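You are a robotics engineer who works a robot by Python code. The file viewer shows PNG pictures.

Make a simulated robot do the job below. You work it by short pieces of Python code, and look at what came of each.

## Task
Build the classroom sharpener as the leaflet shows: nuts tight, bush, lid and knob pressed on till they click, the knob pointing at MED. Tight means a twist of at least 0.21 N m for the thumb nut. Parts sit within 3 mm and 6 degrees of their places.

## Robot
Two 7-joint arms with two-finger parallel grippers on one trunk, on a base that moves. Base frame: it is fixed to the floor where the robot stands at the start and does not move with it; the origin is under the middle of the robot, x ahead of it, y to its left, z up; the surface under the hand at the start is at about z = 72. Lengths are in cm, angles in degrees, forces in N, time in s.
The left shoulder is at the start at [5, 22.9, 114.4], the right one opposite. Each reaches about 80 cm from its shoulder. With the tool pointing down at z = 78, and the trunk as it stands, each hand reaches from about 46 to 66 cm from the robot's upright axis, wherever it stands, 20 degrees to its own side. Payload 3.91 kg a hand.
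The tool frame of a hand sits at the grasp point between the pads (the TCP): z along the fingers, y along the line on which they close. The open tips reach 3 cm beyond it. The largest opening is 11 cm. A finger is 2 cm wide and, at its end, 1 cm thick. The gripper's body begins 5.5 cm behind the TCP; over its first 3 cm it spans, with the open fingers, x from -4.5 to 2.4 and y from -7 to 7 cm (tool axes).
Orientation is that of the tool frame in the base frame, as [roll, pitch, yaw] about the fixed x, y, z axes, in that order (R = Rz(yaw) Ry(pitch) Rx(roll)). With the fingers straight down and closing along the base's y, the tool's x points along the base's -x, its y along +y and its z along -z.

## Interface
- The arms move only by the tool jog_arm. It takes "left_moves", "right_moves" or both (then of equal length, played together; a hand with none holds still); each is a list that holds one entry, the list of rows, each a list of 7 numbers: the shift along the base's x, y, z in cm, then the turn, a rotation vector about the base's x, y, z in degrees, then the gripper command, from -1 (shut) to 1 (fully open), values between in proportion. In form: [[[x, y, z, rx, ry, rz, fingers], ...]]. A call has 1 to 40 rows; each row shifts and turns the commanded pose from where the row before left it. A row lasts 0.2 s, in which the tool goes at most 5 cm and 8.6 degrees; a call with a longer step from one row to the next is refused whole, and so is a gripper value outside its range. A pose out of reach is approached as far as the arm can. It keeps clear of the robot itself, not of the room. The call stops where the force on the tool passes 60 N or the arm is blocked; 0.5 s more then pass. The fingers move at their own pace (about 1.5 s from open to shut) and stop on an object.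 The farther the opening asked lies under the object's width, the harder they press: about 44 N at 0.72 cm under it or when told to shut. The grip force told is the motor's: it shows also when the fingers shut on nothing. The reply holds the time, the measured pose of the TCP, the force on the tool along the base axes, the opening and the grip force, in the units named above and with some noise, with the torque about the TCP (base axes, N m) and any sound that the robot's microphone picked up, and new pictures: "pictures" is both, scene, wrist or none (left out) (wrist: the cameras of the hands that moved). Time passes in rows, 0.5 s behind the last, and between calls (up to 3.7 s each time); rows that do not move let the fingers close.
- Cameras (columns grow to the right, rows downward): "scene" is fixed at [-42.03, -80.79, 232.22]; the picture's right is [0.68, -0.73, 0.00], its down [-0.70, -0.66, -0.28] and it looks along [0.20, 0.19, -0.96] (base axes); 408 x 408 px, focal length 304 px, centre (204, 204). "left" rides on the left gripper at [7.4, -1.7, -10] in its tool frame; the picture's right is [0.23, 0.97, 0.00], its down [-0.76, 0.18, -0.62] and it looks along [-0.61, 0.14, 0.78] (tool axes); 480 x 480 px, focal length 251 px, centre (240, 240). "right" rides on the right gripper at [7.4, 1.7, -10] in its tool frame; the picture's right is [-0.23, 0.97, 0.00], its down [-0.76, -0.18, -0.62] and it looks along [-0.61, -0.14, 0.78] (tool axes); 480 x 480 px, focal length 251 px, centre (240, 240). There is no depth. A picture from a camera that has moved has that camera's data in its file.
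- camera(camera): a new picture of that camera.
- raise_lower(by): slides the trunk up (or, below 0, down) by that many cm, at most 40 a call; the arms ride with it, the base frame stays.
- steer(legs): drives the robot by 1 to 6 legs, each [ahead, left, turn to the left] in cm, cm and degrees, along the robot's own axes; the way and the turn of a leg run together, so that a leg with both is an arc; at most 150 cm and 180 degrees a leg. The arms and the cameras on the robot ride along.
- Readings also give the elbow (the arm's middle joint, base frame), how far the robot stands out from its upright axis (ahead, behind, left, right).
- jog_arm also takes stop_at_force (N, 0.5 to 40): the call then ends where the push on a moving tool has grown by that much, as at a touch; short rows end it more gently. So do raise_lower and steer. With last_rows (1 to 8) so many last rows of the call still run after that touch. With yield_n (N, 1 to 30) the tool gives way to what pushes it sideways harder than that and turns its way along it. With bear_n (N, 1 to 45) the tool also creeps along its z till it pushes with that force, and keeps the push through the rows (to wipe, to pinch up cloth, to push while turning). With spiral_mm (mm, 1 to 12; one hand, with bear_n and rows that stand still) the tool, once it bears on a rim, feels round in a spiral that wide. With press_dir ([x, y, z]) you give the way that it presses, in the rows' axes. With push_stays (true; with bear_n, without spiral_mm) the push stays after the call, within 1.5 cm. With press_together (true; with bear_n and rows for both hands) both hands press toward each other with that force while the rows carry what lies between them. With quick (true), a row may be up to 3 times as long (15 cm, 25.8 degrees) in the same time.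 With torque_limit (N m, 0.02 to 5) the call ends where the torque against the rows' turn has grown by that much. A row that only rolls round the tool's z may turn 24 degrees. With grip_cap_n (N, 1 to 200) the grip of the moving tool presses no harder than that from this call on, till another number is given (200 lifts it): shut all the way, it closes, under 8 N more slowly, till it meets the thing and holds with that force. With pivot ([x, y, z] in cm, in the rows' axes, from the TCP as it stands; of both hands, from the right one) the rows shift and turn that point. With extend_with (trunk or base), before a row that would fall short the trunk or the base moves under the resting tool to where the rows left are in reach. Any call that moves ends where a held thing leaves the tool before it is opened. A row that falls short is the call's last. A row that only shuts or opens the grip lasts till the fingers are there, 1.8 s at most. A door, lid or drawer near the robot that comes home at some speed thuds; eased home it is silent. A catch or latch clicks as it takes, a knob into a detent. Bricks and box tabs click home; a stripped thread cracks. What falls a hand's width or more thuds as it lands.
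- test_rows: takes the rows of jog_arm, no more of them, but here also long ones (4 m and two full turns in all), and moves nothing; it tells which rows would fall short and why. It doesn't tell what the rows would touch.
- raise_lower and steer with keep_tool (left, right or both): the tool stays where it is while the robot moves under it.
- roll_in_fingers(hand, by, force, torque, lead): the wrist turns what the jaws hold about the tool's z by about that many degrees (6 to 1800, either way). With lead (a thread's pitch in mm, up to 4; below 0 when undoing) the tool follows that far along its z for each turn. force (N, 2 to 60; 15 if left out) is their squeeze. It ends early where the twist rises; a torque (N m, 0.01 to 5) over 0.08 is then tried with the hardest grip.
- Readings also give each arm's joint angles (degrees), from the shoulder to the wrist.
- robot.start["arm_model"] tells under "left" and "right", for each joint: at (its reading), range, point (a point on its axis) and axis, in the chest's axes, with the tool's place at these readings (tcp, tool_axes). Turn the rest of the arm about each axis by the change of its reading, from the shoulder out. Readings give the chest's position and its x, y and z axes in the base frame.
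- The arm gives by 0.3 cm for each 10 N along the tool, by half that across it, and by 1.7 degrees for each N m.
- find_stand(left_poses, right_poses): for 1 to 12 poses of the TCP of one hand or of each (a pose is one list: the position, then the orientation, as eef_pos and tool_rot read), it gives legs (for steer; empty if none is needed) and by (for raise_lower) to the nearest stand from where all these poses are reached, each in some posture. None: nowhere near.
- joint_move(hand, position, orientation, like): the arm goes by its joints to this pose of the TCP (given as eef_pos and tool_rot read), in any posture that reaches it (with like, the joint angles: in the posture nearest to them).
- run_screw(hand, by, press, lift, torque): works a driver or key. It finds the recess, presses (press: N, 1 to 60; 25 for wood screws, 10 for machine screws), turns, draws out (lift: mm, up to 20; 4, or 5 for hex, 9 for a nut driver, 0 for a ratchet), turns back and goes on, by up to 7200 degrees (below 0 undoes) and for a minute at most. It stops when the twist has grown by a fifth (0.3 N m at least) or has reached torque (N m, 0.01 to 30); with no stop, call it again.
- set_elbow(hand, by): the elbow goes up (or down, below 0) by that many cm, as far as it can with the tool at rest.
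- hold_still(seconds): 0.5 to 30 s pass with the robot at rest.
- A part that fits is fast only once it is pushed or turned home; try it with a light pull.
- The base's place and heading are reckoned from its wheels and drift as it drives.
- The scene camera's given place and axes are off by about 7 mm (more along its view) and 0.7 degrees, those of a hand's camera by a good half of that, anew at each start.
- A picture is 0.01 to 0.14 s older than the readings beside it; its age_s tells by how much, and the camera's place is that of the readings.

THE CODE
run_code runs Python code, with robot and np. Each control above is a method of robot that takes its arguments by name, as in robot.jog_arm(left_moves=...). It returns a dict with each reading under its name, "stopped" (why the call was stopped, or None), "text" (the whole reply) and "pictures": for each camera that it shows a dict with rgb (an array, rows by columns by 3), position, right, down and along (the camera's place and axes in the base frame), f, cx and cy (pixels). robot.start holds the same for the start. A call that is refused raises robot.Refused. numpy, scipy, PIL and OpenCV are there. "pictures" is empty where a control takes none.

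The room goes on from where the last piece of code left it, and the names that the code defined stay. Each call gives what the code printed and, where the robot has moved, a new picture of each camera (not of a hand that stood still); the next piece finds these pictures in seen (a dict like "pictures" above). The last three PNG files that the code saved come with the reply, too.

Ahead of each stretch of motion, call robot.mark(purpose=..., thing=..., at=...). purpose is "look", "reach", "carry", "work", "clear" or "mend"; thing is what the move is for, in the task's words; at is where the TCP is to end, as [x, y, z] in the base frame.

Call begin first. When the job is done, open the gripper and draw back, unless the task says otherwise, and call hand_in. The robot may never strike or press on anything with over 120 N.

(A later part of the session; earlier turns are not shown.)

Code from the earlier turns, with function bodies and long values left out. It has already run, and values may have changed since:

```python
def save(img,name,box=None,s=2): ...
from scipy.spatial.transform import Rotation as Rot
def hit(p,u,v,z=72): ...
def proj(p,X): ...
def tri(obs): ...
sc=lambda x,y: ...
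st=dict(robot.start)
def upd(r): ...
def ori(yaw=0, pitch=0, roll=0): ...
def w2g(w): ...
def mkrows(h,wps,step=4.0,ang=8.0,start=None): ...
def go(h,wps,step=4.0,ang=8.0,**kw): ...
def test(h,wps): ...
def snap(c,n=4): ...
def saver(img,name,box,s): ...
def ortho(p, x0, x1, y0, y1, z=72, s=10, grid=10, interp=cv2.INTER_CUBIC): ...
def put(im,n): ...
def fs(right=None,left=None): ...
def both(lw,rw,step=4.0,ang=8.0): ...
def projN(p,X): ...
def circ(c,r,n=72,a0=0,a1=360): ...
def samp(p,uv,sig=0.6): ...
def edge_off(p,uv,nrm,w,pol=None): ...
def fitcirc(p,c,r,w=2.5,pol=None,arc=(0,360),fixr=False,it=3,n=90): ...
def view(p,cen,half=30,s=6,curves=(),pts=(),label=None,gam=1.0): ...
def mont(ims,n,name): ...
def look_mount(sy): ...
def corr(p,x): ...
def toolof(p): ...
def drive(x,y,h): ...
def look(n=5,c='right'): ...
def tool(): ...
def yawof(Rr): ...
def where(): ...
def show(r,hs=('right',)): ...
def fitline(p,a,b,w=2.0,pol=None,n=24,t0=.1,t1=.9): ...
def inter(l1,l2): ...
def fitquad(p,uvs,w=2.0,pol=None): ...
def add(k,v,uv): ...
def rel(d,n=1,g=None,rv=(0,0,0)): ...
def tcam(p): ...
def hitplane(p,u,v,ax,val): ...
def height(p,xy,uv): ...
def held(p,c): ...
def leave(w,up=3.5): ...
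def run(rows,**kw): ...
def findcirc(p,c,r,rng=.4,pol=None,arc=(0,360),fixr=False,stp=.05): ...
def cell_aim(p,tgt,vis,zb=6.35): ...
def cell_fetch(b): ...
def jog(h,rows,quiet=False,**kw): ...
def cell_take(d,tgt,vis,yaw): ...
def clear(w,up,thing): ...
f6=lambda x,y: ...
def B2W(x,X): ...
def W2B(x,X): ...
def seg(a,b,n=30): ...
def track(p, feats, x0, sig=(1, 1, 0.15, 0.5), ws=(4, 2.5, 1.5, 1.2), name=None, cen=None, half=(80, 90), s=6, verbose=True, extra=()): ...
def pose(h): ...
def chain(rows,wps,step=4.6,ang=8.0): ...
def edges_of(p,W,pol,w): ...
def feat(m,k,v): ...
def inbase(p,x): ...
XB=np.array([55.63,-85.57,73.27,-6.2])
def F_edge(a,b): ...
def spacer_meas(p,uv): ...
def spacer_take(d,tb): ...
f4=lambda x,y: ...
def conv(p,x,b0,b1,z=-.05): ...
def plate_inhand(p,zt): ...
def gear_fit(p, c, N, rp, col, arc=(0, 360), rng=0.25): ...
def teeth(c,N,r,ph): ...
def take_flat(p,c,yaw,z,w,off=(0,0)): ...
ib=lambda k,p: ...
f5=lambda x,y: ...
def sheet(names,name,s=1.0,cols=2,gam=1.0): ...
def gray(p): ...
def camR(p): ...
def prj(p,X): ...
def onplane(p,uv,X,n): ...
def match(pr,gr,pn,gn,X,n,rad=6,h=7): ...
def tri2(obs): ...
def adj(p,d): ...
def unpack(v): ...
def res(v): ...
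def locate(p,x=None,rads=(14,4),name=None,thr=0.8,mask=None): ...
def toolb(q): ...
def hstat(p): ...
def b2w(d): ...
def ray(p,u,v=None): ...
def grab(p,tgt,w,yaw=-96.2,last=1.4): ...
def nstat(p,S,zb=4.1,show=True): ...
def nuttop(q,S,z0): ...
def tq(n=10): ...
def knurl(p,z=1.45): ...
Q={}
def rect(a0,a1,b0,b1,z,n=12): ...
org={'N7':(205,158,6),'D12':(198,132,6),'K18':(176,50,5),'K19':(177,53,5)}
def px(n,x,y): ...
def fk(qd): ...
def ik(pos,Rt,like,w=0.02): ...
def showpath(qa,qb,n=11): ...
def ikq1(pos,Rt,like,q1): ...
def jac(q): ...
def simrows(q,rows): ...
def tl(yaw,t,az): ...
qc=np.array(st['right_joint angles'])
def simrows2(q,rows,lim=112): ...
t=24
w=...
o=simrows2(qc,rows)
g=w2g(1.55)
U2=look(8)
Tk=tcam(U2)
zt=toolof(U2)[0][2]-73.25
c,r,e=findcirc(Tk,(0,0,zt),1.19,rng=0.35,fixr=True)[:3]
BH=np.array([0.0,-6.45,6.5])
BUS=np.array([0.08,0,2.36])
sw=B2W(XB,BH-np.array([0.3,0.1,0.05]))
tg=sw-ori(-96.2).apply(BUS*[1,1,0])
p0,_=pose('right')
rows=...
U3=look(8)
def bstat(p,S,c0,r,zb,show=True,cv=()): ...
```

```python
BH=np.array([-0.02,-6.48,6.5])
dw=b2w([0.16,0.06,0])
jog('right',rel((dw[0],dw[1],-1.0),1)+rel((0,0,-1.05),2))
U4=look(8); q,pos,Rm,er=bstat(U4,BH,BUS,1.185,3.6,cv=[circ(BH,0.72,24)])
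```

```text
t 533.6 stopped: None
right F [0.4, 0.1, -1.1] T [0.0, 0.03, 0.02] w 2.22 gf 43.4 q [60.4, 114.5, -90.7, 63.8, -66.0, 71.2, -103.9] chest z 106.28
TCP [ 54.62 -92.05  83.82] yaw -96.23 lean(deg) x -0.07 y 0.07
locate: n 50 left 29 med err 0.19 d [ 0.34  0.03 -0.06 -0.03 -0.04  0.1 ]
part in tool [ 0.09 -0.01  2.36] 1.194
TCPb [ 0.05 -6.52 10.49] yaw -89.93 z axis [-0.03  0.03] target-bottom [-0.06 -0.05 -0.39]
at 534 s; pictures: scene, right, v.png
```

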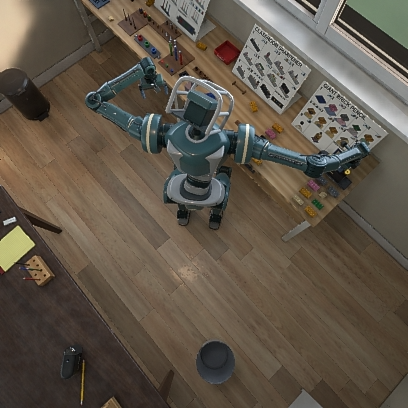

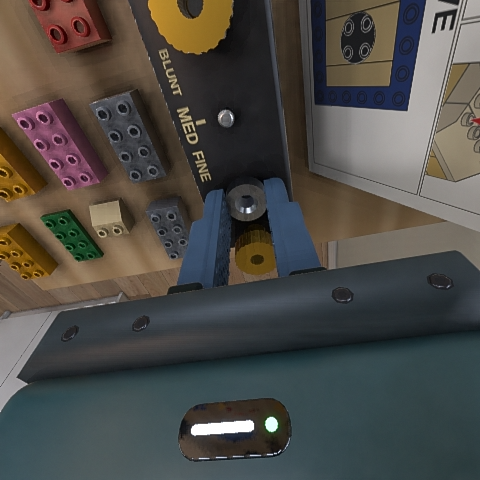

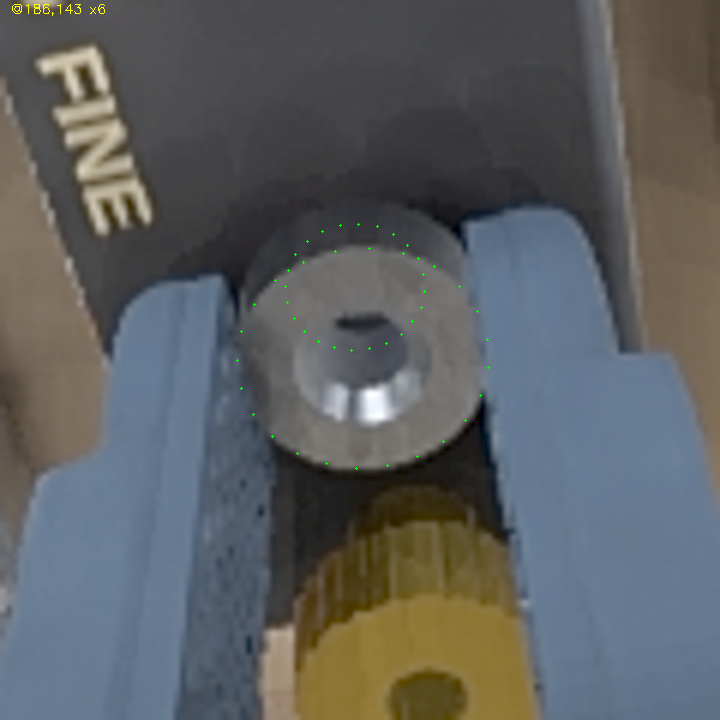

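```python
robot.mark(purpose='work',thing='bush',at=[54.55,-92.1,83.1])
dw=b2w([-0.06,-0.05,0])
jog('right',rel((dw[0],dw[1],-0.1),1)+rel((0,0,-0.9),6),stop_at_force=7)
U5=look(8); q,pos,Rm,er=bstat(U5,BH,BUS,1.185,3.6,cv=[circ(BH,0.72,24)])
print([l for l in st['text'].split('\n') if 'sound' in l or 'click' in l])
```

```text
t 535.8 stopped: stopped in row 7 (right hand): the force on the tool changed by as much as was asked; the commanded pose now lies on the row's line, as far along as the tool got
right F [0.5, 0.1, 0.2] T [0.0, -0.03, 0.01] w 2.22 gf 42.8 q [60.4, 114.2, -91.7, 63.9, -65.6, 70.2, -103.9] chest z 106.28
  > heard: snap
  > stopped in row 7 (right hand): the force on the tool changed by as much as was asked; the commanded pose now lies on the row's line, as far along as the tool got
TCP [ 54.67 -92.07  83.36] yaw -96.29 lean(deg) x -0.14 y -0.13
locate: n 53 left 31 med err 0.17 d [ 0.22  0.03 -0.13  0.09 -0.13  0.11]
part in tool [ 0.09 -0.01  2.36] 1.195
TCPb [-0.   -6.52  9.94] yaw -89.98 z axis [ 0.01 -0.05] target-bottom [-0.   -0.05  0.16]
[]
at 536 s; pictures: scene, right, v.png
```

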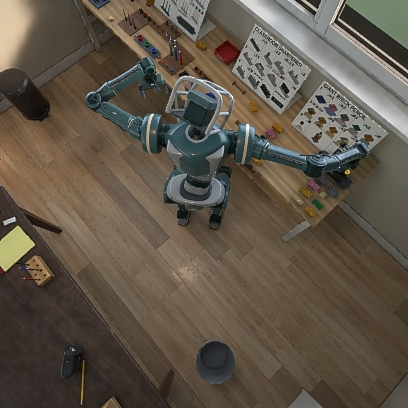

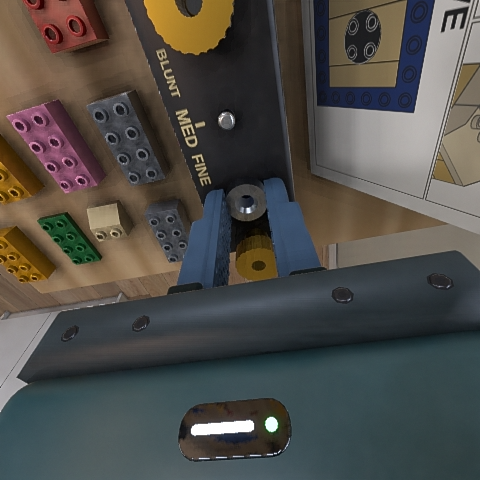

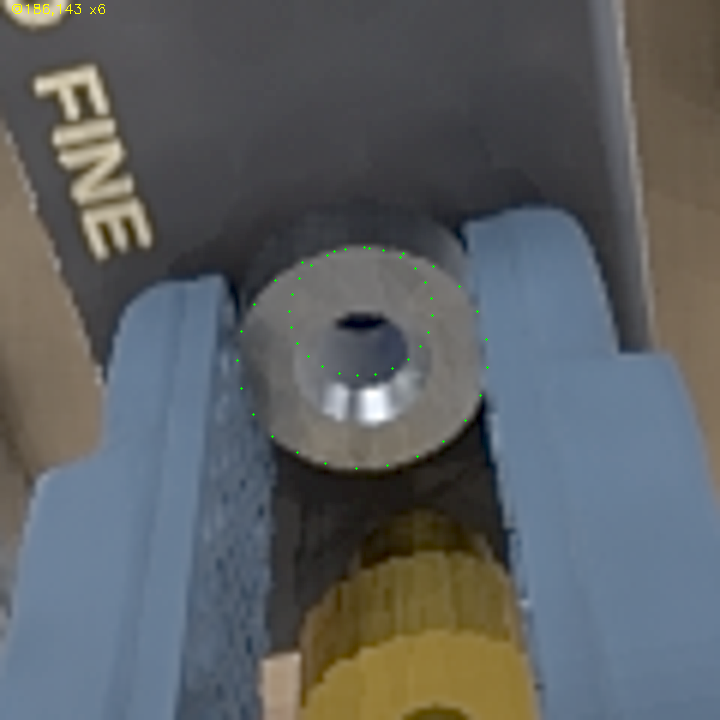

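```python
jog('right',rel((0,0,-0.42),2)+rel((0,0,0),2))
U6=look(6); q,pos,Rm,er=bstat(U6,BH,BUS,1.185,3.6,show=False); print(st.get('right_mean force'))
fz=st['right_mean force'][2]
up=min(0.62,fz*0.03+0.13)
jog('right',rel((0,0,up),3)+rel((0,0,0),2))
U7=look(6); q,pos,Rm,er=bstat(U7,BH,BUS,1.185,3.6,show=True); print(up,st.get('right_mean force'))
```

```text
t 536.6 stopped: None
right F [0.8, 0.5, 9.6] T [0.02, 0.03, 0.07] w 2.22 gf 43.3 q [60.5, 114.1, -92.0, 63.7, -65.3, 70.0, -104.1] chest z 106.37
TCP [ 54.7  -92.05  83.26] yaw -96.27 lean(deg) x 0.07 y 0.10
locate: n 53 left 31 med err 0.18 d [ 0.21  0.02 -0.07 -0.05 -0.04  0.1 ]
part in tool [ 0.09 -0.01  2.36] 1.195
TCPb [-0.   -6.53  9.93] yaw -89.97 z axis [0.11 0.06] target-bottom [-0.01 -0.05  0.17]
[1.28, 1.0, 8.66]
t 537.7 stopped: None
right F [3.2, -1.6, 3.1] T [0.01, -0.06, 0.02] w 2.21 gf 42.6 q [60.4, 114.3, -91.8, 64.1, -65.5, 69.9, -103.9] chest z 106.29
TCP [ 54.69 -92.04  83.26] yaw -96.24 lean(deg) x 0.08 y 0.05
locate: n 53 left 31 med err 0.19 d [ 0.21  0.03 -0.06 -0.09 -0.06  0.11]
part in tool [ 0.09 -0.02  2.36] 1.195
TCPb [-0.   -6.52  9.94] yaw -89.93 z axis [ 0.14 -0.03] target-bottom [-0.01 -0.05  0.16]
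0.3898 [3.04, -0.96, 2.02]
at 538 s; pictures: scene, v.png
```

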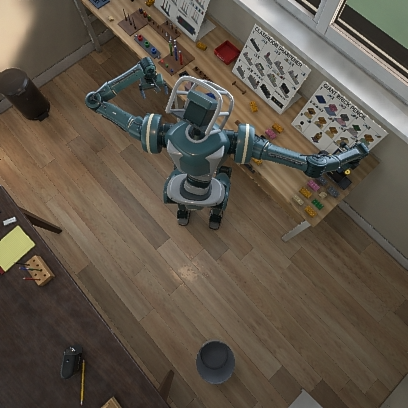

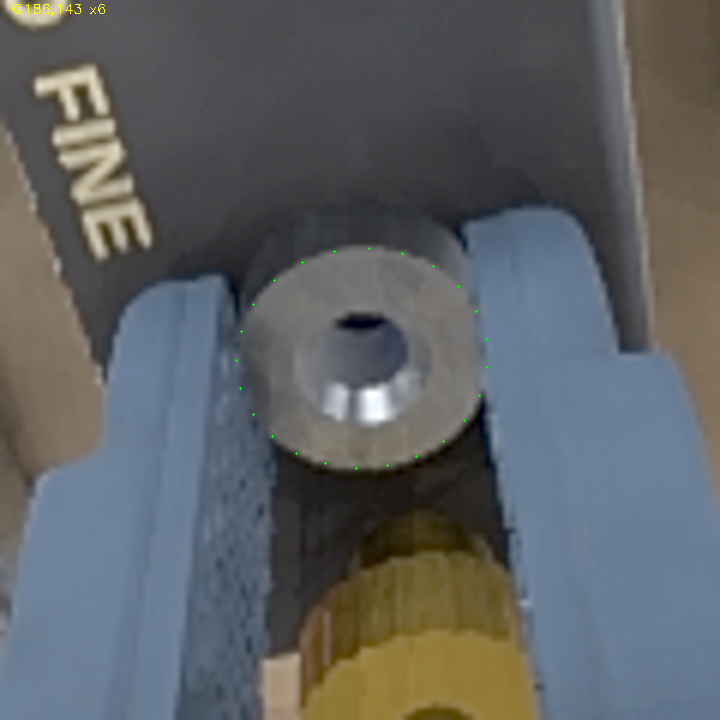

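```python
jog('right',rel((0,0,0.26),2)+rel((0,0,0),2))
U8=look(6); q,pos,Rm,er=bstat(U8,BH,BUS,1.185,3.6,show=False); print(st.get('right_mean force'))
```

```text
t 538.6 stopped: None
right F [1.2, 2.1, -2.5] T [0.01, -0.06, -0.02] w 2.21 gf 42.9 q [60.3, 114.3, -91.7, 64.0, -65.4, 70.1, -104.0] chest z 106.29
TCP [ 54.69 -92.05  83.26] yaw -96.22 lean(deg) x -0.03 y 0.16
locate: n 53 left 31 med err 0.15 d [ 0.21  0.03 -0.06 -0.05 -0.05  0.09]
part in tool [ 0.09 -0.01  2.36] 1.196
TCPb [ 0.   -6.53  9.93] yaw -89.92 z axis [0.  0.1] target-bottom [-0.01 -0.05  0.17]
[1.9, 0.35, -2.39]
at 539 s; pictures: scene
```

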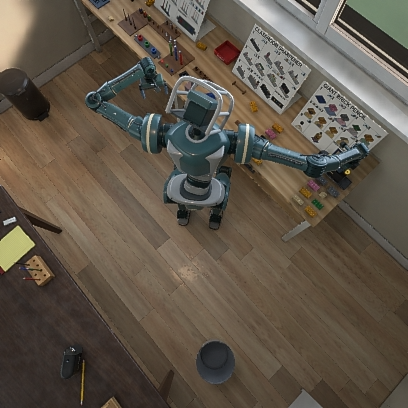

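```python
clear(3.6,3.9,'bush')
U9=look(8); q=locate(U9)
put(view(q,(0,-5,7),half=110,s=4,curves=[circ((-0.02,-6.48,7.57),1.2,24)],gam=0.7),'v0.png')
robot.mark(purpose='reach',thing='knob',at=[35.7,-38.3,75.5])
g=w2g(3.6)
rows=chain([],[((51.5,-85,87.6),None,g,3.5),((43,-55,84),ori(-104),g,4.8),((36.6,-40.3,79.6),ori(-112),g,4.5),((35.7,-38.3,78.4),None,g,1.6)])
print(len(rows),robot.test_rows(right_moves=[rows+rel((0,0,-3))])['text'])
o=simrows2(np.array(st['right_joint angles']),rows); print(np.round(o[-1]),np.round(fk(o[-1])[2][3],1))
```

```text
locate: n 61 left 33 med err 0.2 d [ 0.22 -0.01 -0.01 -0.05 -0.06  0.06]
16 right hand would fall short: row 11, 12, 13, 14, 16 (row 11: joint 4 at its end (1 is at the shoulder); short by 1.1 cm and 1.0 degrees; another posture of the arm reaches the last pose; with extend_with the robot looks for a place from which the rows are in reach)
[  42.   64.  -65.  147. -118.   96.   44.] [ 44.3 -67.   95.5]
at 540 s; pictures: scene, right, v0.png
```

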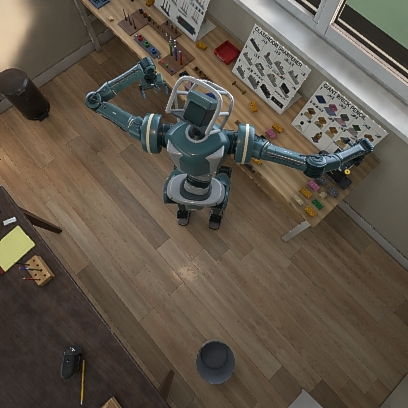

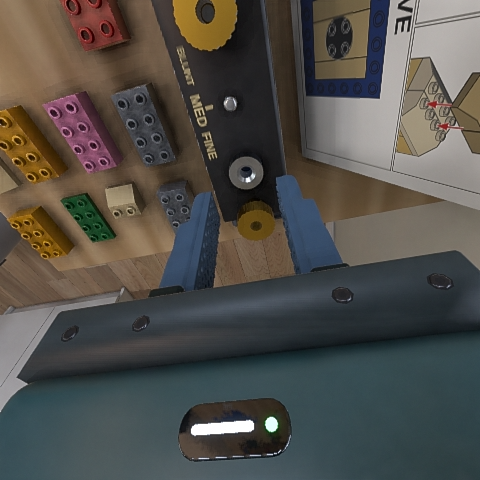

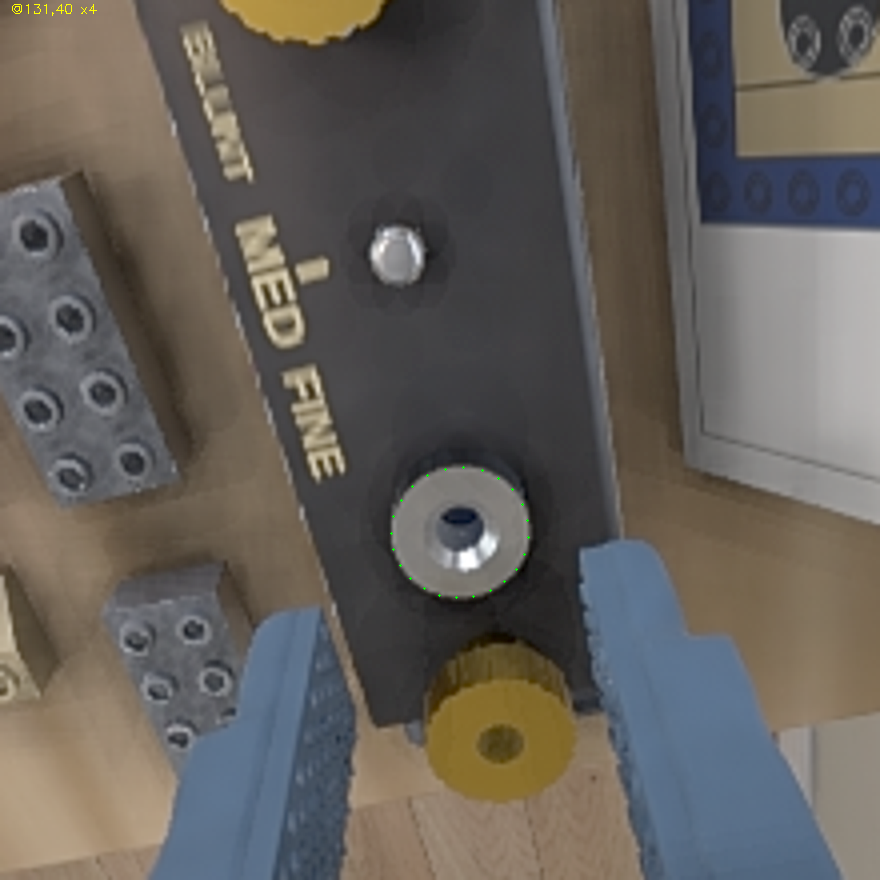

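```python
r=robot.raise_lower(by=4.0); upd(r); print(r['stopped'],r['chest position'],r['right_eef_pos'])
rows=chain([],[((52,-86,90),None,g,3.5),((46,-56,84),ori(-104),g,4.8),((37.6,-39.8,79.4),ori(-112),g,4.5),((35.7,-38.3,78.2),None,g,1.6)])
print(len(rows),robot.test_rows(right_moves=[rows+rel((0,0,-3))])['text'])
o=simrows2(np.array(st['right_joint angles']),rows); print(np.round(o[-1]),np.round(fk(o[-1])[2][3],1))
run(rows)
W1=look(8)
b=findcirc(W1,(35.7,-38.3,73.7),0.9,rng=0.6,fixr=True); print(b,fitcirc(W1,b[0],0.9,arc=(120,420)))
put(view(W1,b[0],half=35,s=10,curves=[circ(b[0],0.95,24),circ(b[0]*[1,1,0]+[0,0,72],0.95,24)],gam=0.8),'v.png')
```

```text
None [2.69, -35.0, 110.41] [54.68, -91.87, 91.28]
16 every row is in reach
[  44.   64.  -77.  143. -125.   88.   44.] [ 44.3 -66.8  99.7]
t 544.6 stopped: None
right F [0.7, -0.6, -0.7] T [0.01, -0.02, 0.01] w 3.6 gf 0.0 q [43.5, 62.9, -75.1, 140.6, -123.6, 88.7, 42.0] chest z 110.45
TCP [ 35.56 -38.15  78.31] yaw -111.97 lean(deg) x 0.08 y -0.29
(array([ 35.51, -38.52,  73.7 ]), 0.9, 0.29583491284790847) (array([ 35.51, -38.52,  73.7 ]), np.float64(0.8846914163834961), 0.18729159068512358)
at 545 s; pictures: scene, right, left, v.png
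```

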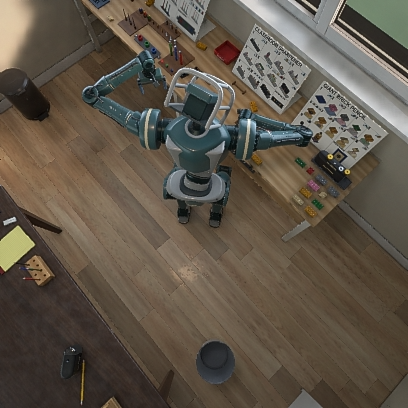

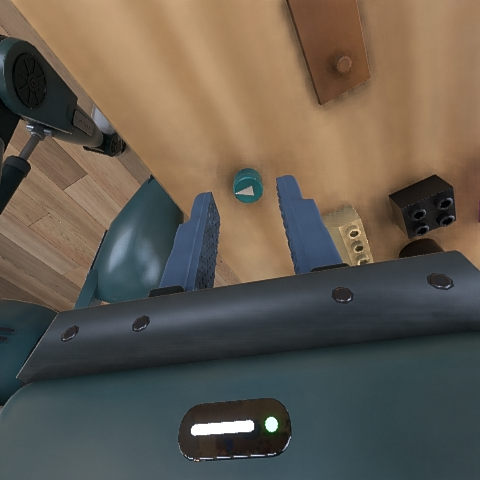

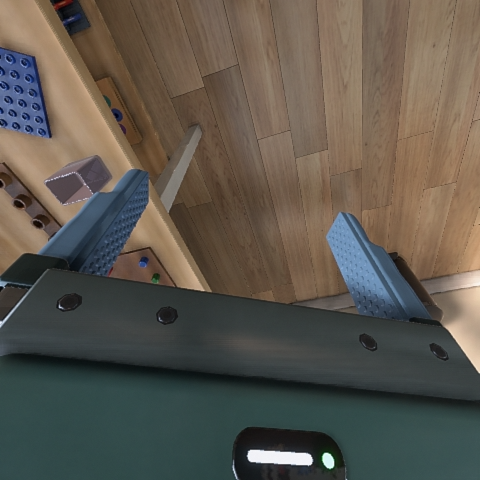

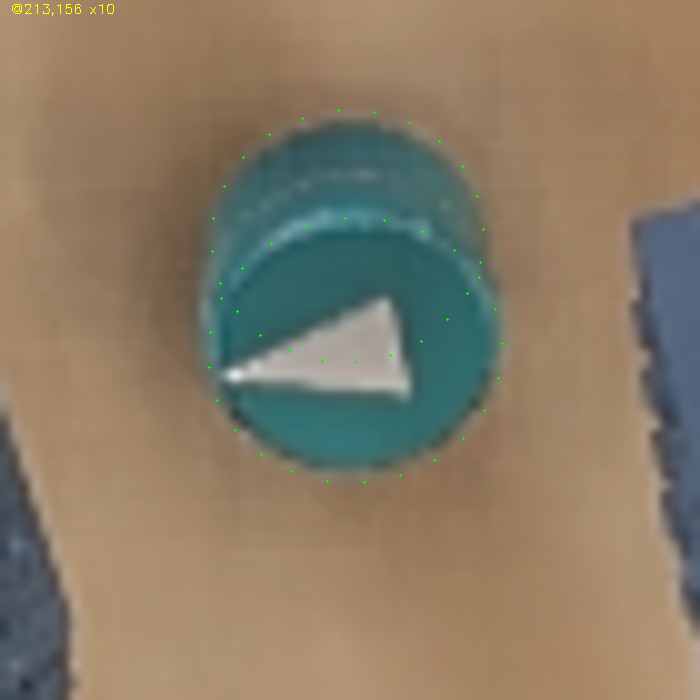

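```python
org['W1']=(213,156,10); Q['W1']=W1
P=[hit(*px('W1',*c),73.6) for c in [(216,377),(388,292),(411,401)]]; d=P[0]-(P[1]+P[2])/2; print(np.round(P,2),np.degrees(np.arctan2(d[1],d[0])))
print('bottom',fitcirc(W1,(35.5,-38.56,72),0.95,arc=(0,150),fixr=True))
for z in (73.4,73.55,73.7): print(fitcirc(W1,hit(*px('W1',351,338),z),0.95,arc=(150,370)))
qU=locate(U9); org['U9']=(131,40,4); Q['U9']=qU
print('tick',np.round(hit(*px('U9',299,273),6.5),2),np.round(hit(*px('U9',328,265),6.5),2),'pin',findcirc(qU,(-0.03,-2.1,7.3),0.39,rng=0.15))
for n in ('K16','J7','U3'):
    q_=locate(globals()[n]); Q[n]=q_
mont([view(Q[n],(-0.6,-2.1,6.5),half=30,s=10,gam=0.7,curves=[seg((0,-2.1,6.5),(-2.4,-2.1,6.5)),circ((-0.03,-2.1,7.3),0.39,16),circ((-0.03,-2.1,6.5),0.39,16)]) for n in ('K16','U9','U3')],3,'m.png')
```

```text
[[ 34.64 -38.13  73.6 ]
 [ 35.9  -38.27  73.6 ]
 [ 35.59 -39.01  73.6 ]] 155.062460526694
bottom (array([ 35.45, -38.59,  72.  ]), 0.95, 0.12658736028925238)
(array([ 35.47, -38.56,  73.4 ]), np.float64(0.9834287381792417), 0.1354531311258957)
(array([ 35.51, -38.49,  73.55]), np.float64(0.9719409803117182), 0.12881343386133992)
(array([ 35.55, -38.43,  73.7 ]), np.float64(0.9628018870197794), 0.1326778065265379)
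locate: n 61 left 33 med err 0.2 d [ 0.22 -0.01 -0.01 -0.05 -0.06  0.06]
tick [-1.68 -2.05  6.5 ] [-1.2  -2.04  6.5 ] pin (array([-0.03, -2.06,  7.3 ]), np.float64(0.37576544368517073), 0.19673458840173685)
locate: n 34 left 25 med err 0.27 d [ 0.33  0.07  0.09 -0.13 -0.03  0.06]
locate: n 61 left 32 med err 0.19 d [ 0.29  0.04  0.06 -0.06 -0.11  0.06]
locate: n 60 left 30 med err 0.17 d [ 0.19  0.02 -0.04 -0.09 -0.04  0.06]
at 545 s; pictures: m.png
```

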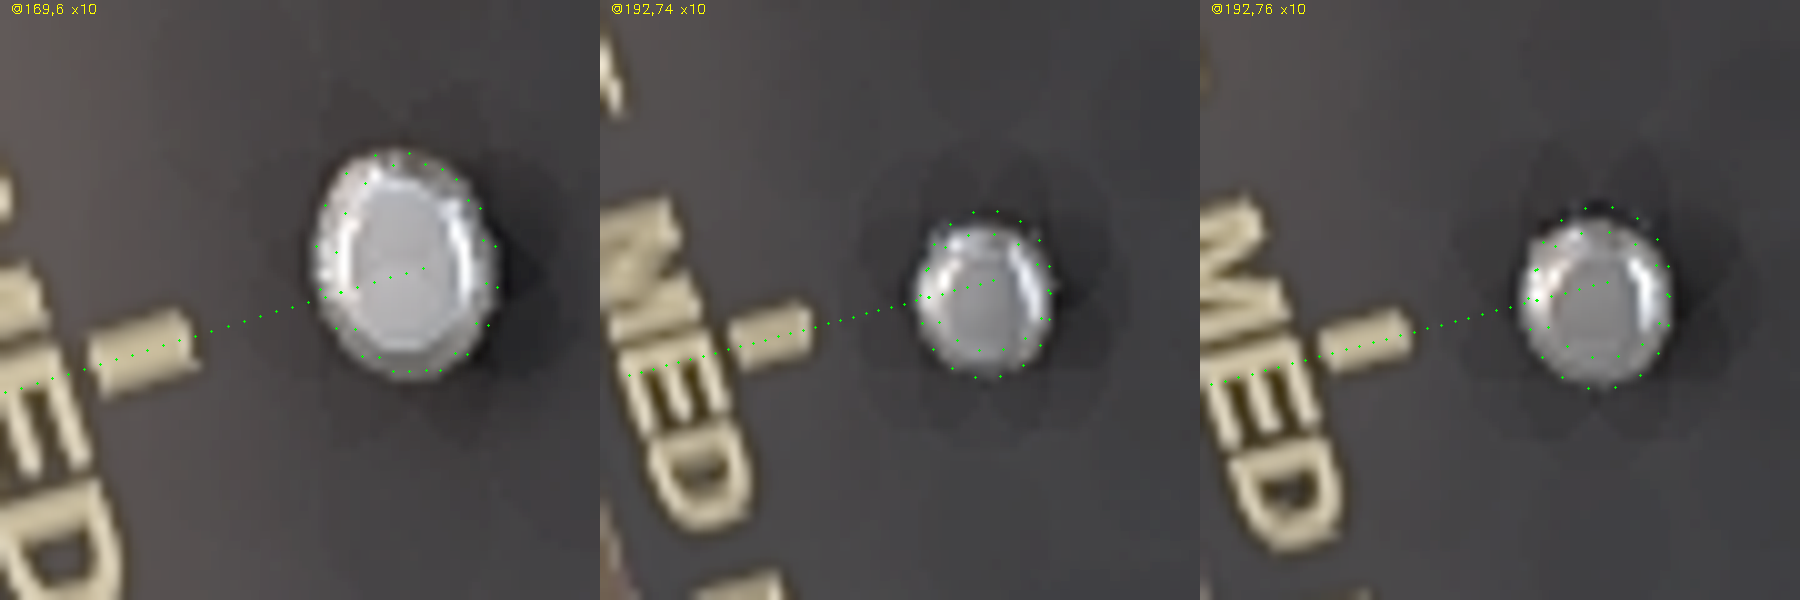

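```python
g=w2g(1.05)
jog('right',rel((-0.14,-0.38,-1.3),1,rv=(0.25,0,-1.5))+rel((0,0,-1.55),1)+rel((0,0,0),1,g=g))
W2=look(8); Tk=tcam(W2)
zt=toolof(W2)[0][2]-73.47
c,r,e=findcirc(Tk,(0,0,zt),0.97,rng=0.35,fixr=True,arc=(110,250))[:3]; print(c,r,e)
put(view(Tk,c,half=35,s=11,curves=[circ(c,0.97,24),circ(c+np.array([0,0,1.47]),0.97,24)],pts=[(0,0,zt)],gam=0.7),'v.png')
```

```text
t 546.1 stopped: None
right F [-0.4, -0.4, 0.5] T [0.02, 0.03, -0.04] w 1.87 gf 37.7 q [39.6, 63.7, -77.0, 137.8, -128.3, 84.0, 41.7] chest z 110.45
TCP [ 35.53 -38.72  75.41] yaw -113.50 lean(deg) x -0.33 y 0.07
[0.24 0.01 1.94] 0.97 0.1872771084293458
at 546 s; pictures: scene, right, v.png
```

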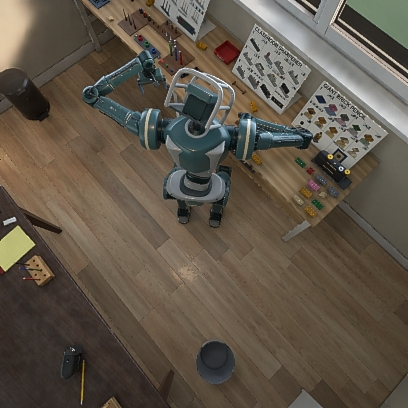

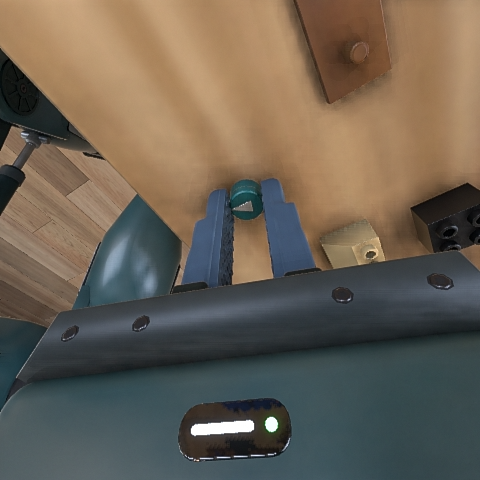

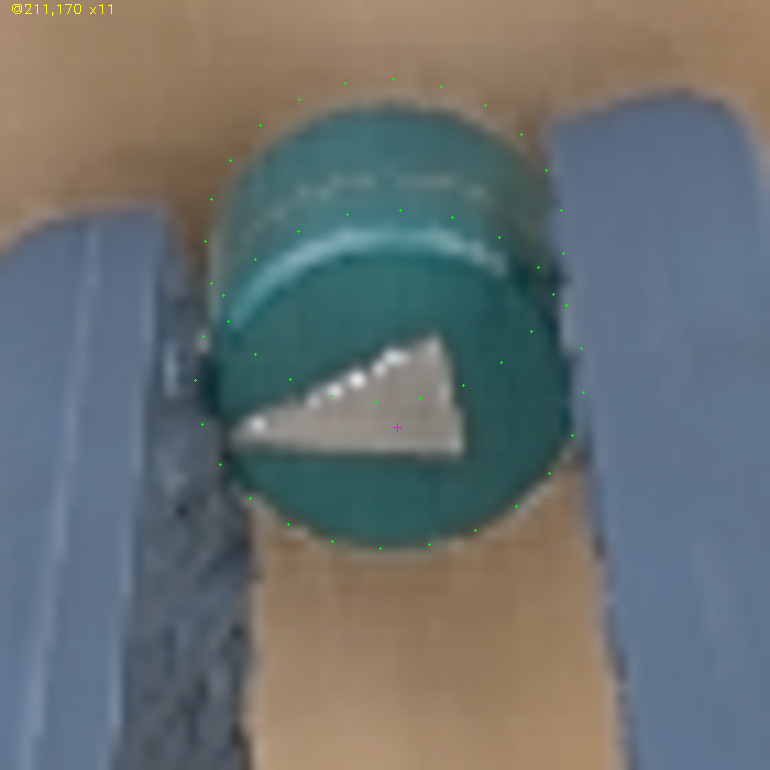

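```python
org['W2']=(211,170,11); Q['W2']=tcam(W2)
P=[hit(*px('W2',*c),1.92) for c in [(222,438),(438,335),(463,456)]]; d=P[0]-(P[1]+P[2])/2; ang=np.degrees(np.arctan2(d[1],d[0])); print(np.round(P,2),ang)
print('bottom',fitcirc(Q['W2'],(0.15,0,3.41),0.95,arc=(-75,75),fixr=True),fitcirc(Q['W2'],(0.15,0,3.41),0.95,arc=(-85,85)))
KNB=np.array([0.15,0.0,3.41]); PINH=np.array([-0.03,-2.09,7.3])
yawk=-96.2+(ang+90)
print('yaw',yawk, 'arrow world heading',np.degrees(np.arctan2(*ori(yawk).apply(d)[[1,0]])))
sw=B2W(XB,PINH-np.array([0.24,0.03,-0.03]))
tg=sw-ori(yawk).apply(KNB*[1,1,0]); tg[2]=85.9
robot.mark(purpose='carry',thing='knob',at=[float(tg[0]),float(tg[1]),83.2])
p0,_=pose('right')
rows=chain([],[((p0[0]+0.3,p0[1],p0[2]+2.2),None,None,2.2),((39,-41,81),None,None,4),((45,-56,85),ori(-104),None,4.8),((50.6,-79,87.2),ori(yawk),None,4.8),((53.6,-86.3,86.9),None,None,3.6),(tuple(tg),None,None,1.2)])
print(len(rows),tg); run(rows)
W3=look(8)
def kstat(p):
    q=locate(p); pos,Rm=toolb(q); Tk=tcam(p)
    c=fitcirc(Tk,KNB,0.95,arc=(-75,75),fixr=True)[0]; print('knob bottom in tool',np.round(c,2))
    er=PINH-pos-Rm.apply(KNB); a=Rm.apply(d_arrow)
    print('TCPb',np.round(pos,2),'yaw',round(yawof(Rm),2),'z axis',np.round(np.degrees(Rm.apply([0,0,1])[:2]),2),'target-bottom',np.round(er,2),'arrow',round(np.degrees(np.arctan2(a[1],a[0])),1))
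    put(view(q,pos+Rm.apply(KNB),half=45,s=8,curves=[circ(PINH,0.39,16),circ(pos+Rm.apply(KNB),0.95,24)],gam=0.6),'v.png')
    return q,pos,Rm,er
d_arrow=d.copy()
q,pos,Rm,er=kstat(W3); print(st['right_elbow'])
```

```text
[[ 0.19 -0.89  1.92]
 [ 0.52  0.29  1.92]
 [-0.19  0.27  1.92]] -88.84988235675557
bottom (array([ 0.13, -0.  ,  3.41]), 0.95, 0.1267745284504942) (array([0.07, 0.  , 3.41]), np.float64(0.9945193502333408), 0.12632135333301217)
yaw -95.04988235675557 arrow world heading 173.8
18 [ 55.12 -87.8   85.9 ]
t 550.2 stopped: None
right F [0.1, -0.7, -0.3] T [0.02, -0.03, -0.01] w 1.87 gf 37.4 q [56.0, 115.5, -90.4, 74.3, -65.9, 64.3, -96.8] chest z 110.23
TCP [ 54.96 -87.76  85.6 ] yaw -95.24 lean(deg) x 0.55 y 0.03
locate: n 55 left 27 med err 0.17 d [ 0.35 -0.06  0.05  0.01  0.03  0.08]
knob bottom in tool [0.15 0.   3.41]
TCPb [-0.08 -2.31 12.38] yaw -88.96 z axis [0.52 0.1 ] target-bottom [ 0.02  0.07 -1.67] arrow 179.9
[28.34, -80.48, 116.7]
at 550 s; pictures: scene, right, v.png
```

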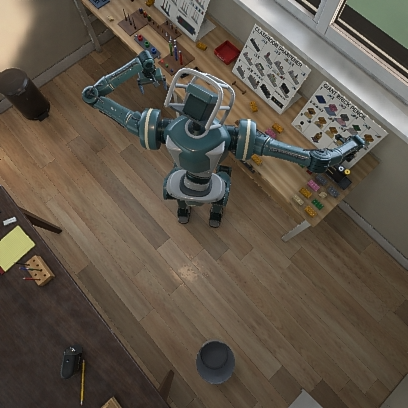

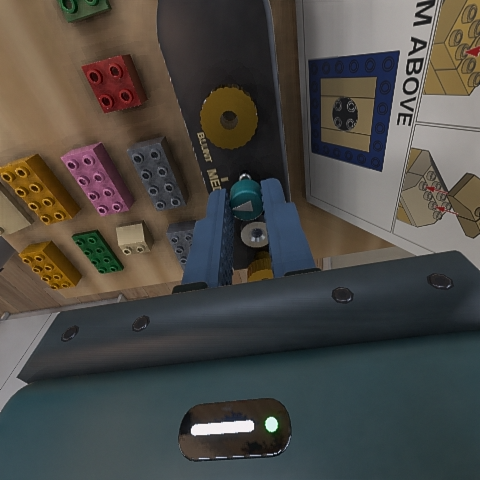

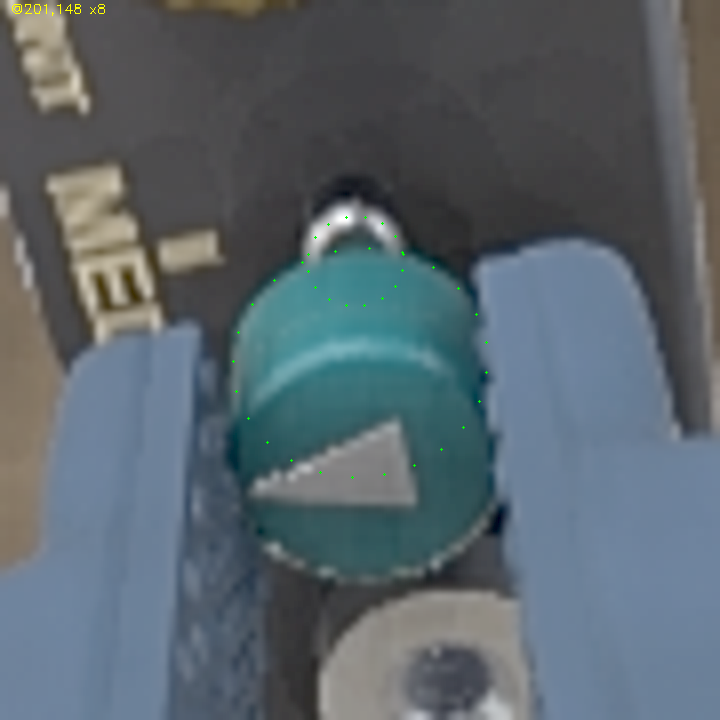

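```python
KNB=np.array([0.08,0.0,3.41])
dw=b2w([0.05,0.13,0])
jog('right',rel((dw[0],dw[1],-1.25),2,rv=(0,0.4,0)))
W4=look(8); q,pos,Rm,er=kstat(W4)
```

```text
t 551.0 stopped: None
right F [0.1, -0.3, 0.0] T [-0.02, -0.02, -0.04] w 1.87 gf 37.7 q [55.9, 114.1, -92.0, 73.5, -65.5, 63.3, -96.9] chest z 110.23
TCP [ 54.93 -87.66  84.41] yaw -95.18 lean(deg) x -0.15 y 0.02
locate: n 58 left 29 med err 0.17 d [ 0.34 -0.05  0.08 -0.01  0.1   0.09]
knob bottom in tool [0.14 0.   3.41]
TCPb [-0.13 -2.21 11.23] yaw -88.89 z axis [-0.25 -0.01] target-bottom [ 0.12  0.04 -0.52] arrow 180.0
at 551 s; pictures: scene, right, v.png
```

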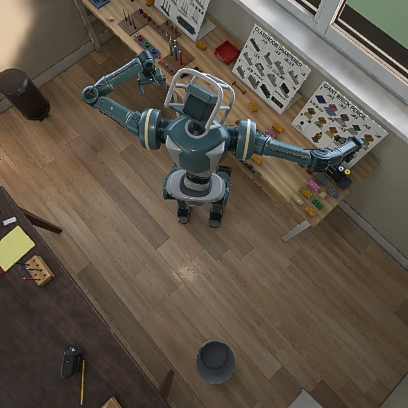

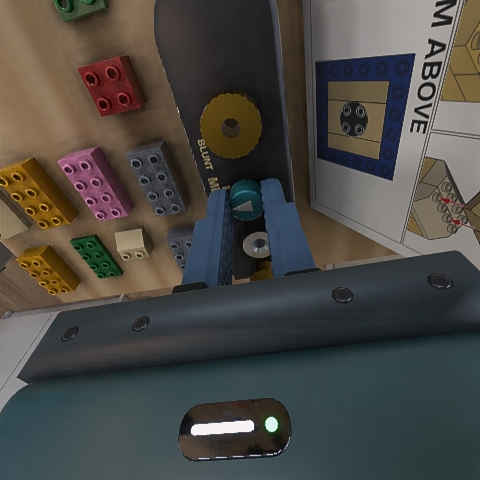

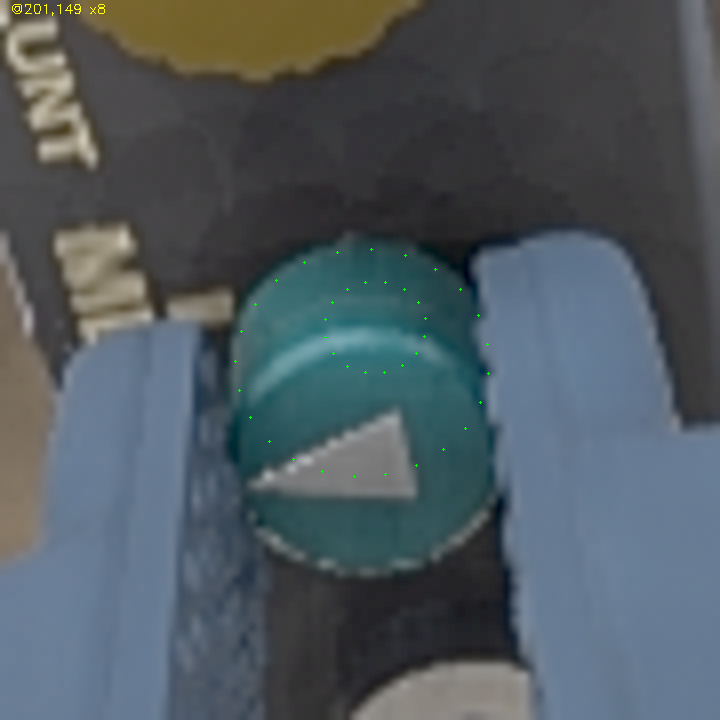

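```python
robot.mark(purpose='work',thing='knob',at=[55.0,-87.65,83.1])
dw=b2w([0.11,0.03,0])
jog('right',rel((dw[0],dw[1],-0.15),1,rv=(0,-0.1,0))+rel((0,0,-1.65),11),stop_at_force=8)
W5=look(8); q,pos,Rm,er=kstat(W5)
```

```text
t 553.9 stopped: stopped in row 12 (right hand): the force on the tool changed by as much as was asked; the commanded pose now lies on the row's line, as far along as the tool got
right F [-2.9, 1.3, 2.6] T [0.01, 0.09, -0.01] w 1.87 gf 36.9 q [58.6, 112.7, -94.6, 72.4, -66.3, 63.1, -96.7] chest z 110.44
  > heard: snap
  > stopped in row 12 (right hand): the force on the tool changed by as much as was asked; the commanded pose now lies on the row's line, as far along as the tool got
TCP [ 55.08 -87.62  83.43] yaw -95.33 lean(deg) x -0.51 y 0.22
locate: n 56 left 28 med err 0.2 d [ 0.34  0.09 -0.04 -0.08  0.03  0.17]
knob bottom in tool [ 0.14 -0.    3.41]
TCPb [ 0.03 -2.02 10.13] yaw -88.96 z axis [-0.56  0.09] target-bottom [-0.02 -0.15  0.57] arrow 179.9
at 554 s; pictures: scene, right, v.png
```

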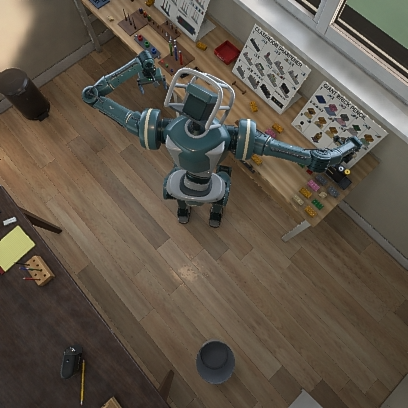

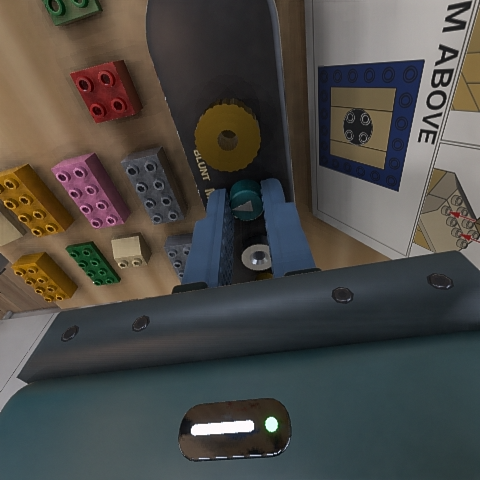

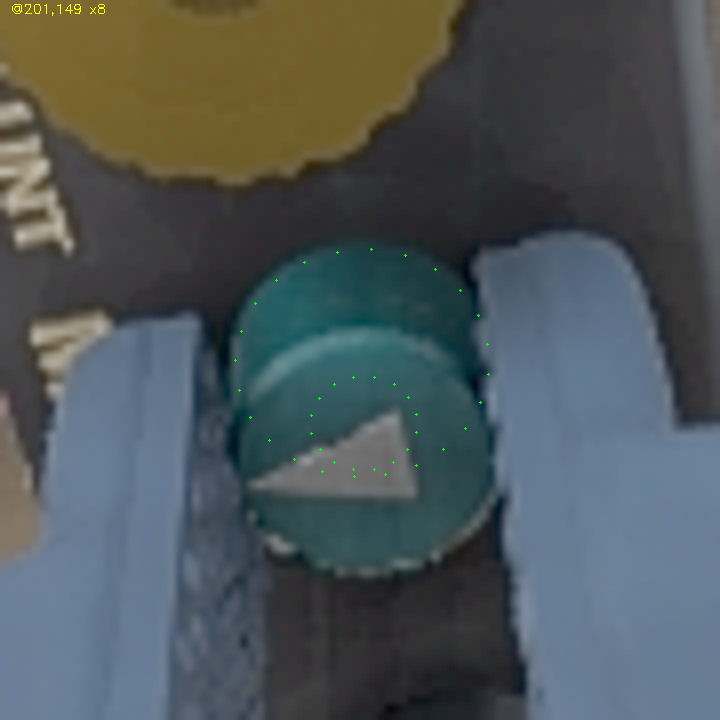

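```python
jog('right',rel((-0.04,0,-0.32),2)+rel((0,0,0),2))
W6=look(6); q,pos,Rm,er=kstat(W6); print(st.get('right_mean force'))
fz=st['right_mean force'][2]
up=min(0.72,(fz+2.6)*0.055)
jog('right',rel((0,0,up),4)+rel((0,0,0),2))
W7=look(6); q,pos,Rm,er=kstat(W7); print(up,st.get('right_mean force'))
```

```text
t 554.9 stopped: None
right F [-1.8, -0.4, 9.3] T [-0.03, 0.16, 0.0] w 1.87 gf 37.8 q [58.7, 112.8, -94.9, 72.6, -66.2, 62.6, -97.0] chest z 110.45
TCP [ 55.07 -87.6   83.41] yaw -95.03 lean(deg) x -0.14 y 0.22
locate: n 58 left 29 med err 0.2 d [ 0.35  0.08 -0.01 -0.11  0.1  -0.02]
knob bottom in tool [ 0.14 -0.01  3.41]
TCPb [-0.   -2.03 10.14] yaw -88.85 z axis [-0.26  0.09] target-bottom [-0.01 -0.15  0.56] arrow -180.0
[-2.03, -0.16, 9.25]
t 556.1 stopped: None
right F [-2.9, 0.0, -4.0] T [0.03, 0.12, -0.05] w 1.87 gf 37.3 q [58.4, 112.8, -94.5, 72.7, -66.3, 63.0, -96.8] chest z 110.41
TCP [ 55.09 -87.68  83.53] yaw -95.01 lean(deg) x -0.49 y 0.19
locate: n 58 left 31 med err 0.21 d [ 0.3   0.14 -0.11 -0.02 -0.03  0.1 ]
knob bottom in tool [ 0.13 -0.01  3.41]
TCPb [ 0.01 -2.02 10.15] yaw -88.72 z axis [-0.48  0.12] target-bottom [-0.01 -0.16  0.56] arrow -179.9
0.6517499999999999 [-3.03, 0.91, -3.7]
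at 556 s; pictures: scene, v.png
```

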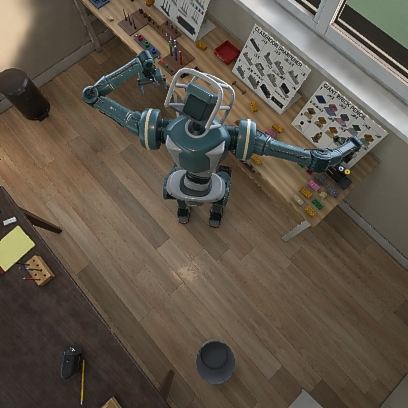

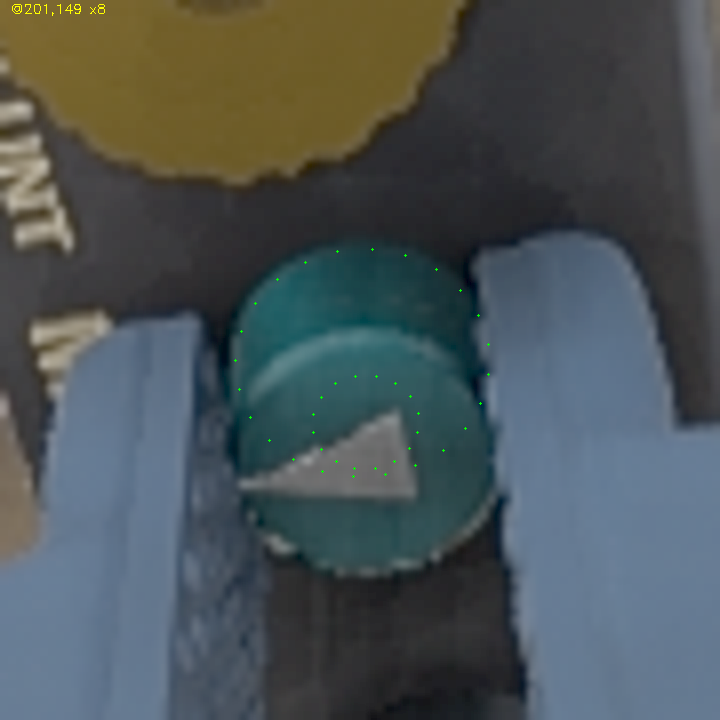

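```python
clear(3.4,3.9,'knob')
W8=look(8); q=locate(W8); Q['W8']=q
put(view(q,(-0.4,-2.1,7.6),half=40,s=10,curves=[seg((1,-2.1,8.15),(-1,-2.1,8.15),10),seg((-1,-2.1,6.5),(-2.4,-2.1,6.5),8)],gam=0.7),'v0.png')
robot.mark(purpose='reach',thing='bin',at=[41.2,7.35,78.7])
drive(3.2,-27.3,35)
g=w2g(7.6)
rows=chain([],[((52,-70,88),None,g,4.8),((46,-35,88),None,g,4.8),((41.5,3,85.5),ori(-96.5),g,4.8),((41.2,7.35,83.2),None,g,2.5)])
print(len(rows),robot.test_rows(right_moves=[rows+rel((0,0,-4.5))])['text'])
o=simrows2(np.array(st['right_joint angles']),rows); print(np.round(o[-1]),np.round(fk(o[-1])[2][3],1))
```

```text
locate: n 55 left 26 med err 0.15 d [ 0.27 -0.04  0.01 -0.02  0.07  0.14]
robot [3.32, -27.47, 35.2]
t 559.3 stopped: None
right F [-0.9, -0.2, 0.0] T [-0.02, -0.02, -0.02] w 3.35 gf 0.1 q [56.8, 116.1, -87.4, 73.8, -67.3, 68.4, -96.7] chest z 110.34
TCP [ 56.41 -79.84  87.63] yaw -94.65 lean(deg) x -0.08 y 0.09
21 every row is in reach
[  70.   -5.  -72.   62. -119.   97.   14.] [ 41.6 -22.6 100.2]
at 559 s; pictures: scene, right, left, v0.png
```

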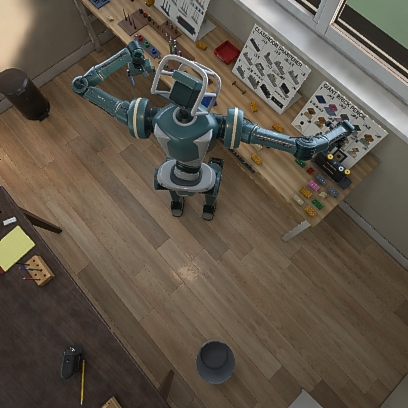

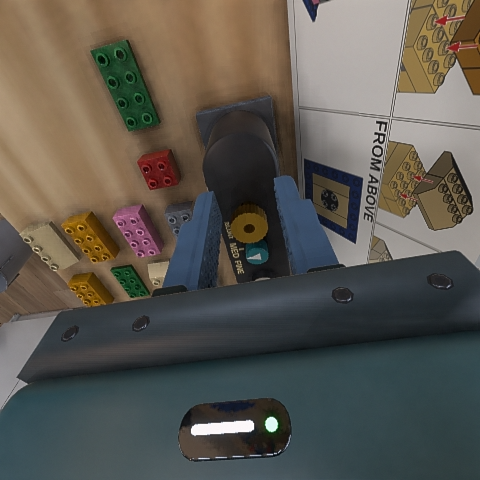

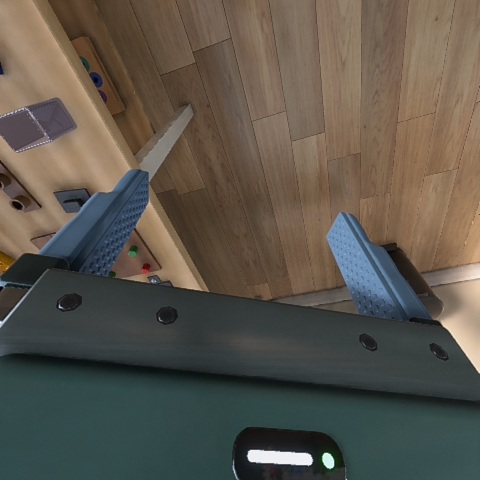

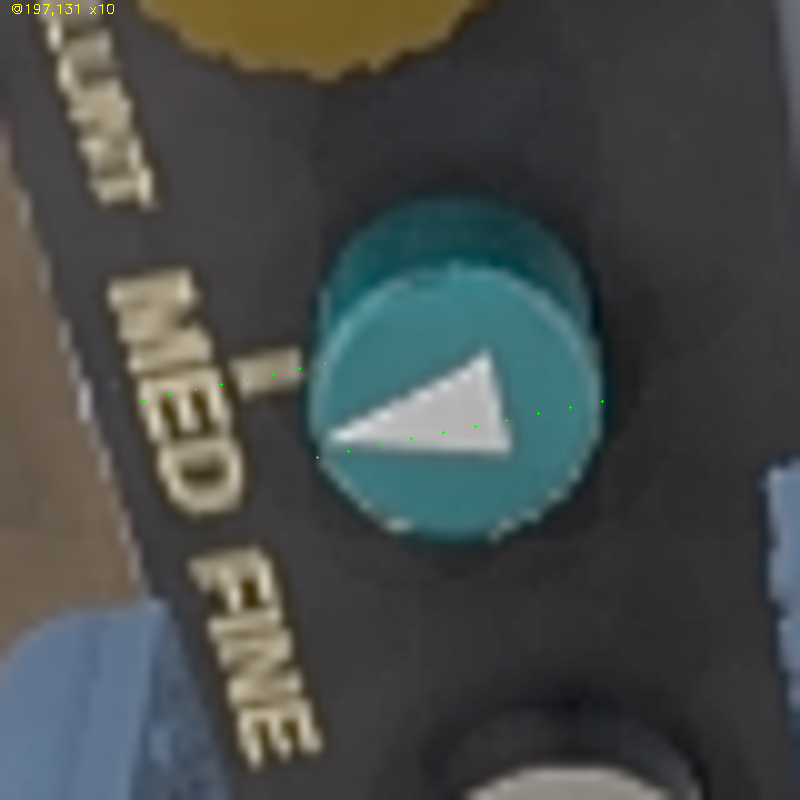

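```python
run(rows)
X1=look(8)
save((255*(X1['rgb']/255.)**0.9).astype(np.uint8),'x1.png',s=2)
def boxc(c,yaw,w,l,z,n=10):
    Rz=Rot.from_euler('z',yaw,degrees=True)
    return np.array([c[0],c[1],0])+Rz.apply(rect(-w/2,w/2,-l/2,l/2,z,n))
put(view(X1,(41.2,7.35,76),half=70,s=7,curves=[boxc((41.2,7.35),-6.5,5.5,3.9,77.9),boxc((41.2,7.35),-6.5,5.5,3.9,72)],gam=0.9),'v.png')
```

```text
t 563.9 stopped: None
right F [0.3, 0.4, 0.6] T [0.01, 0.0, -0.03] w 7.61 gf 0.1 q [71.8, -4.9, -76.5, 58.1, -113.4, 92.8, 12.0] chest z 110.36
TCP [41.16  7.48 82.85] yaw -96.61 lean(deg) x 0.18 y 0.05
at 564 s; pictures: scene, right, x1.png, v.png
```

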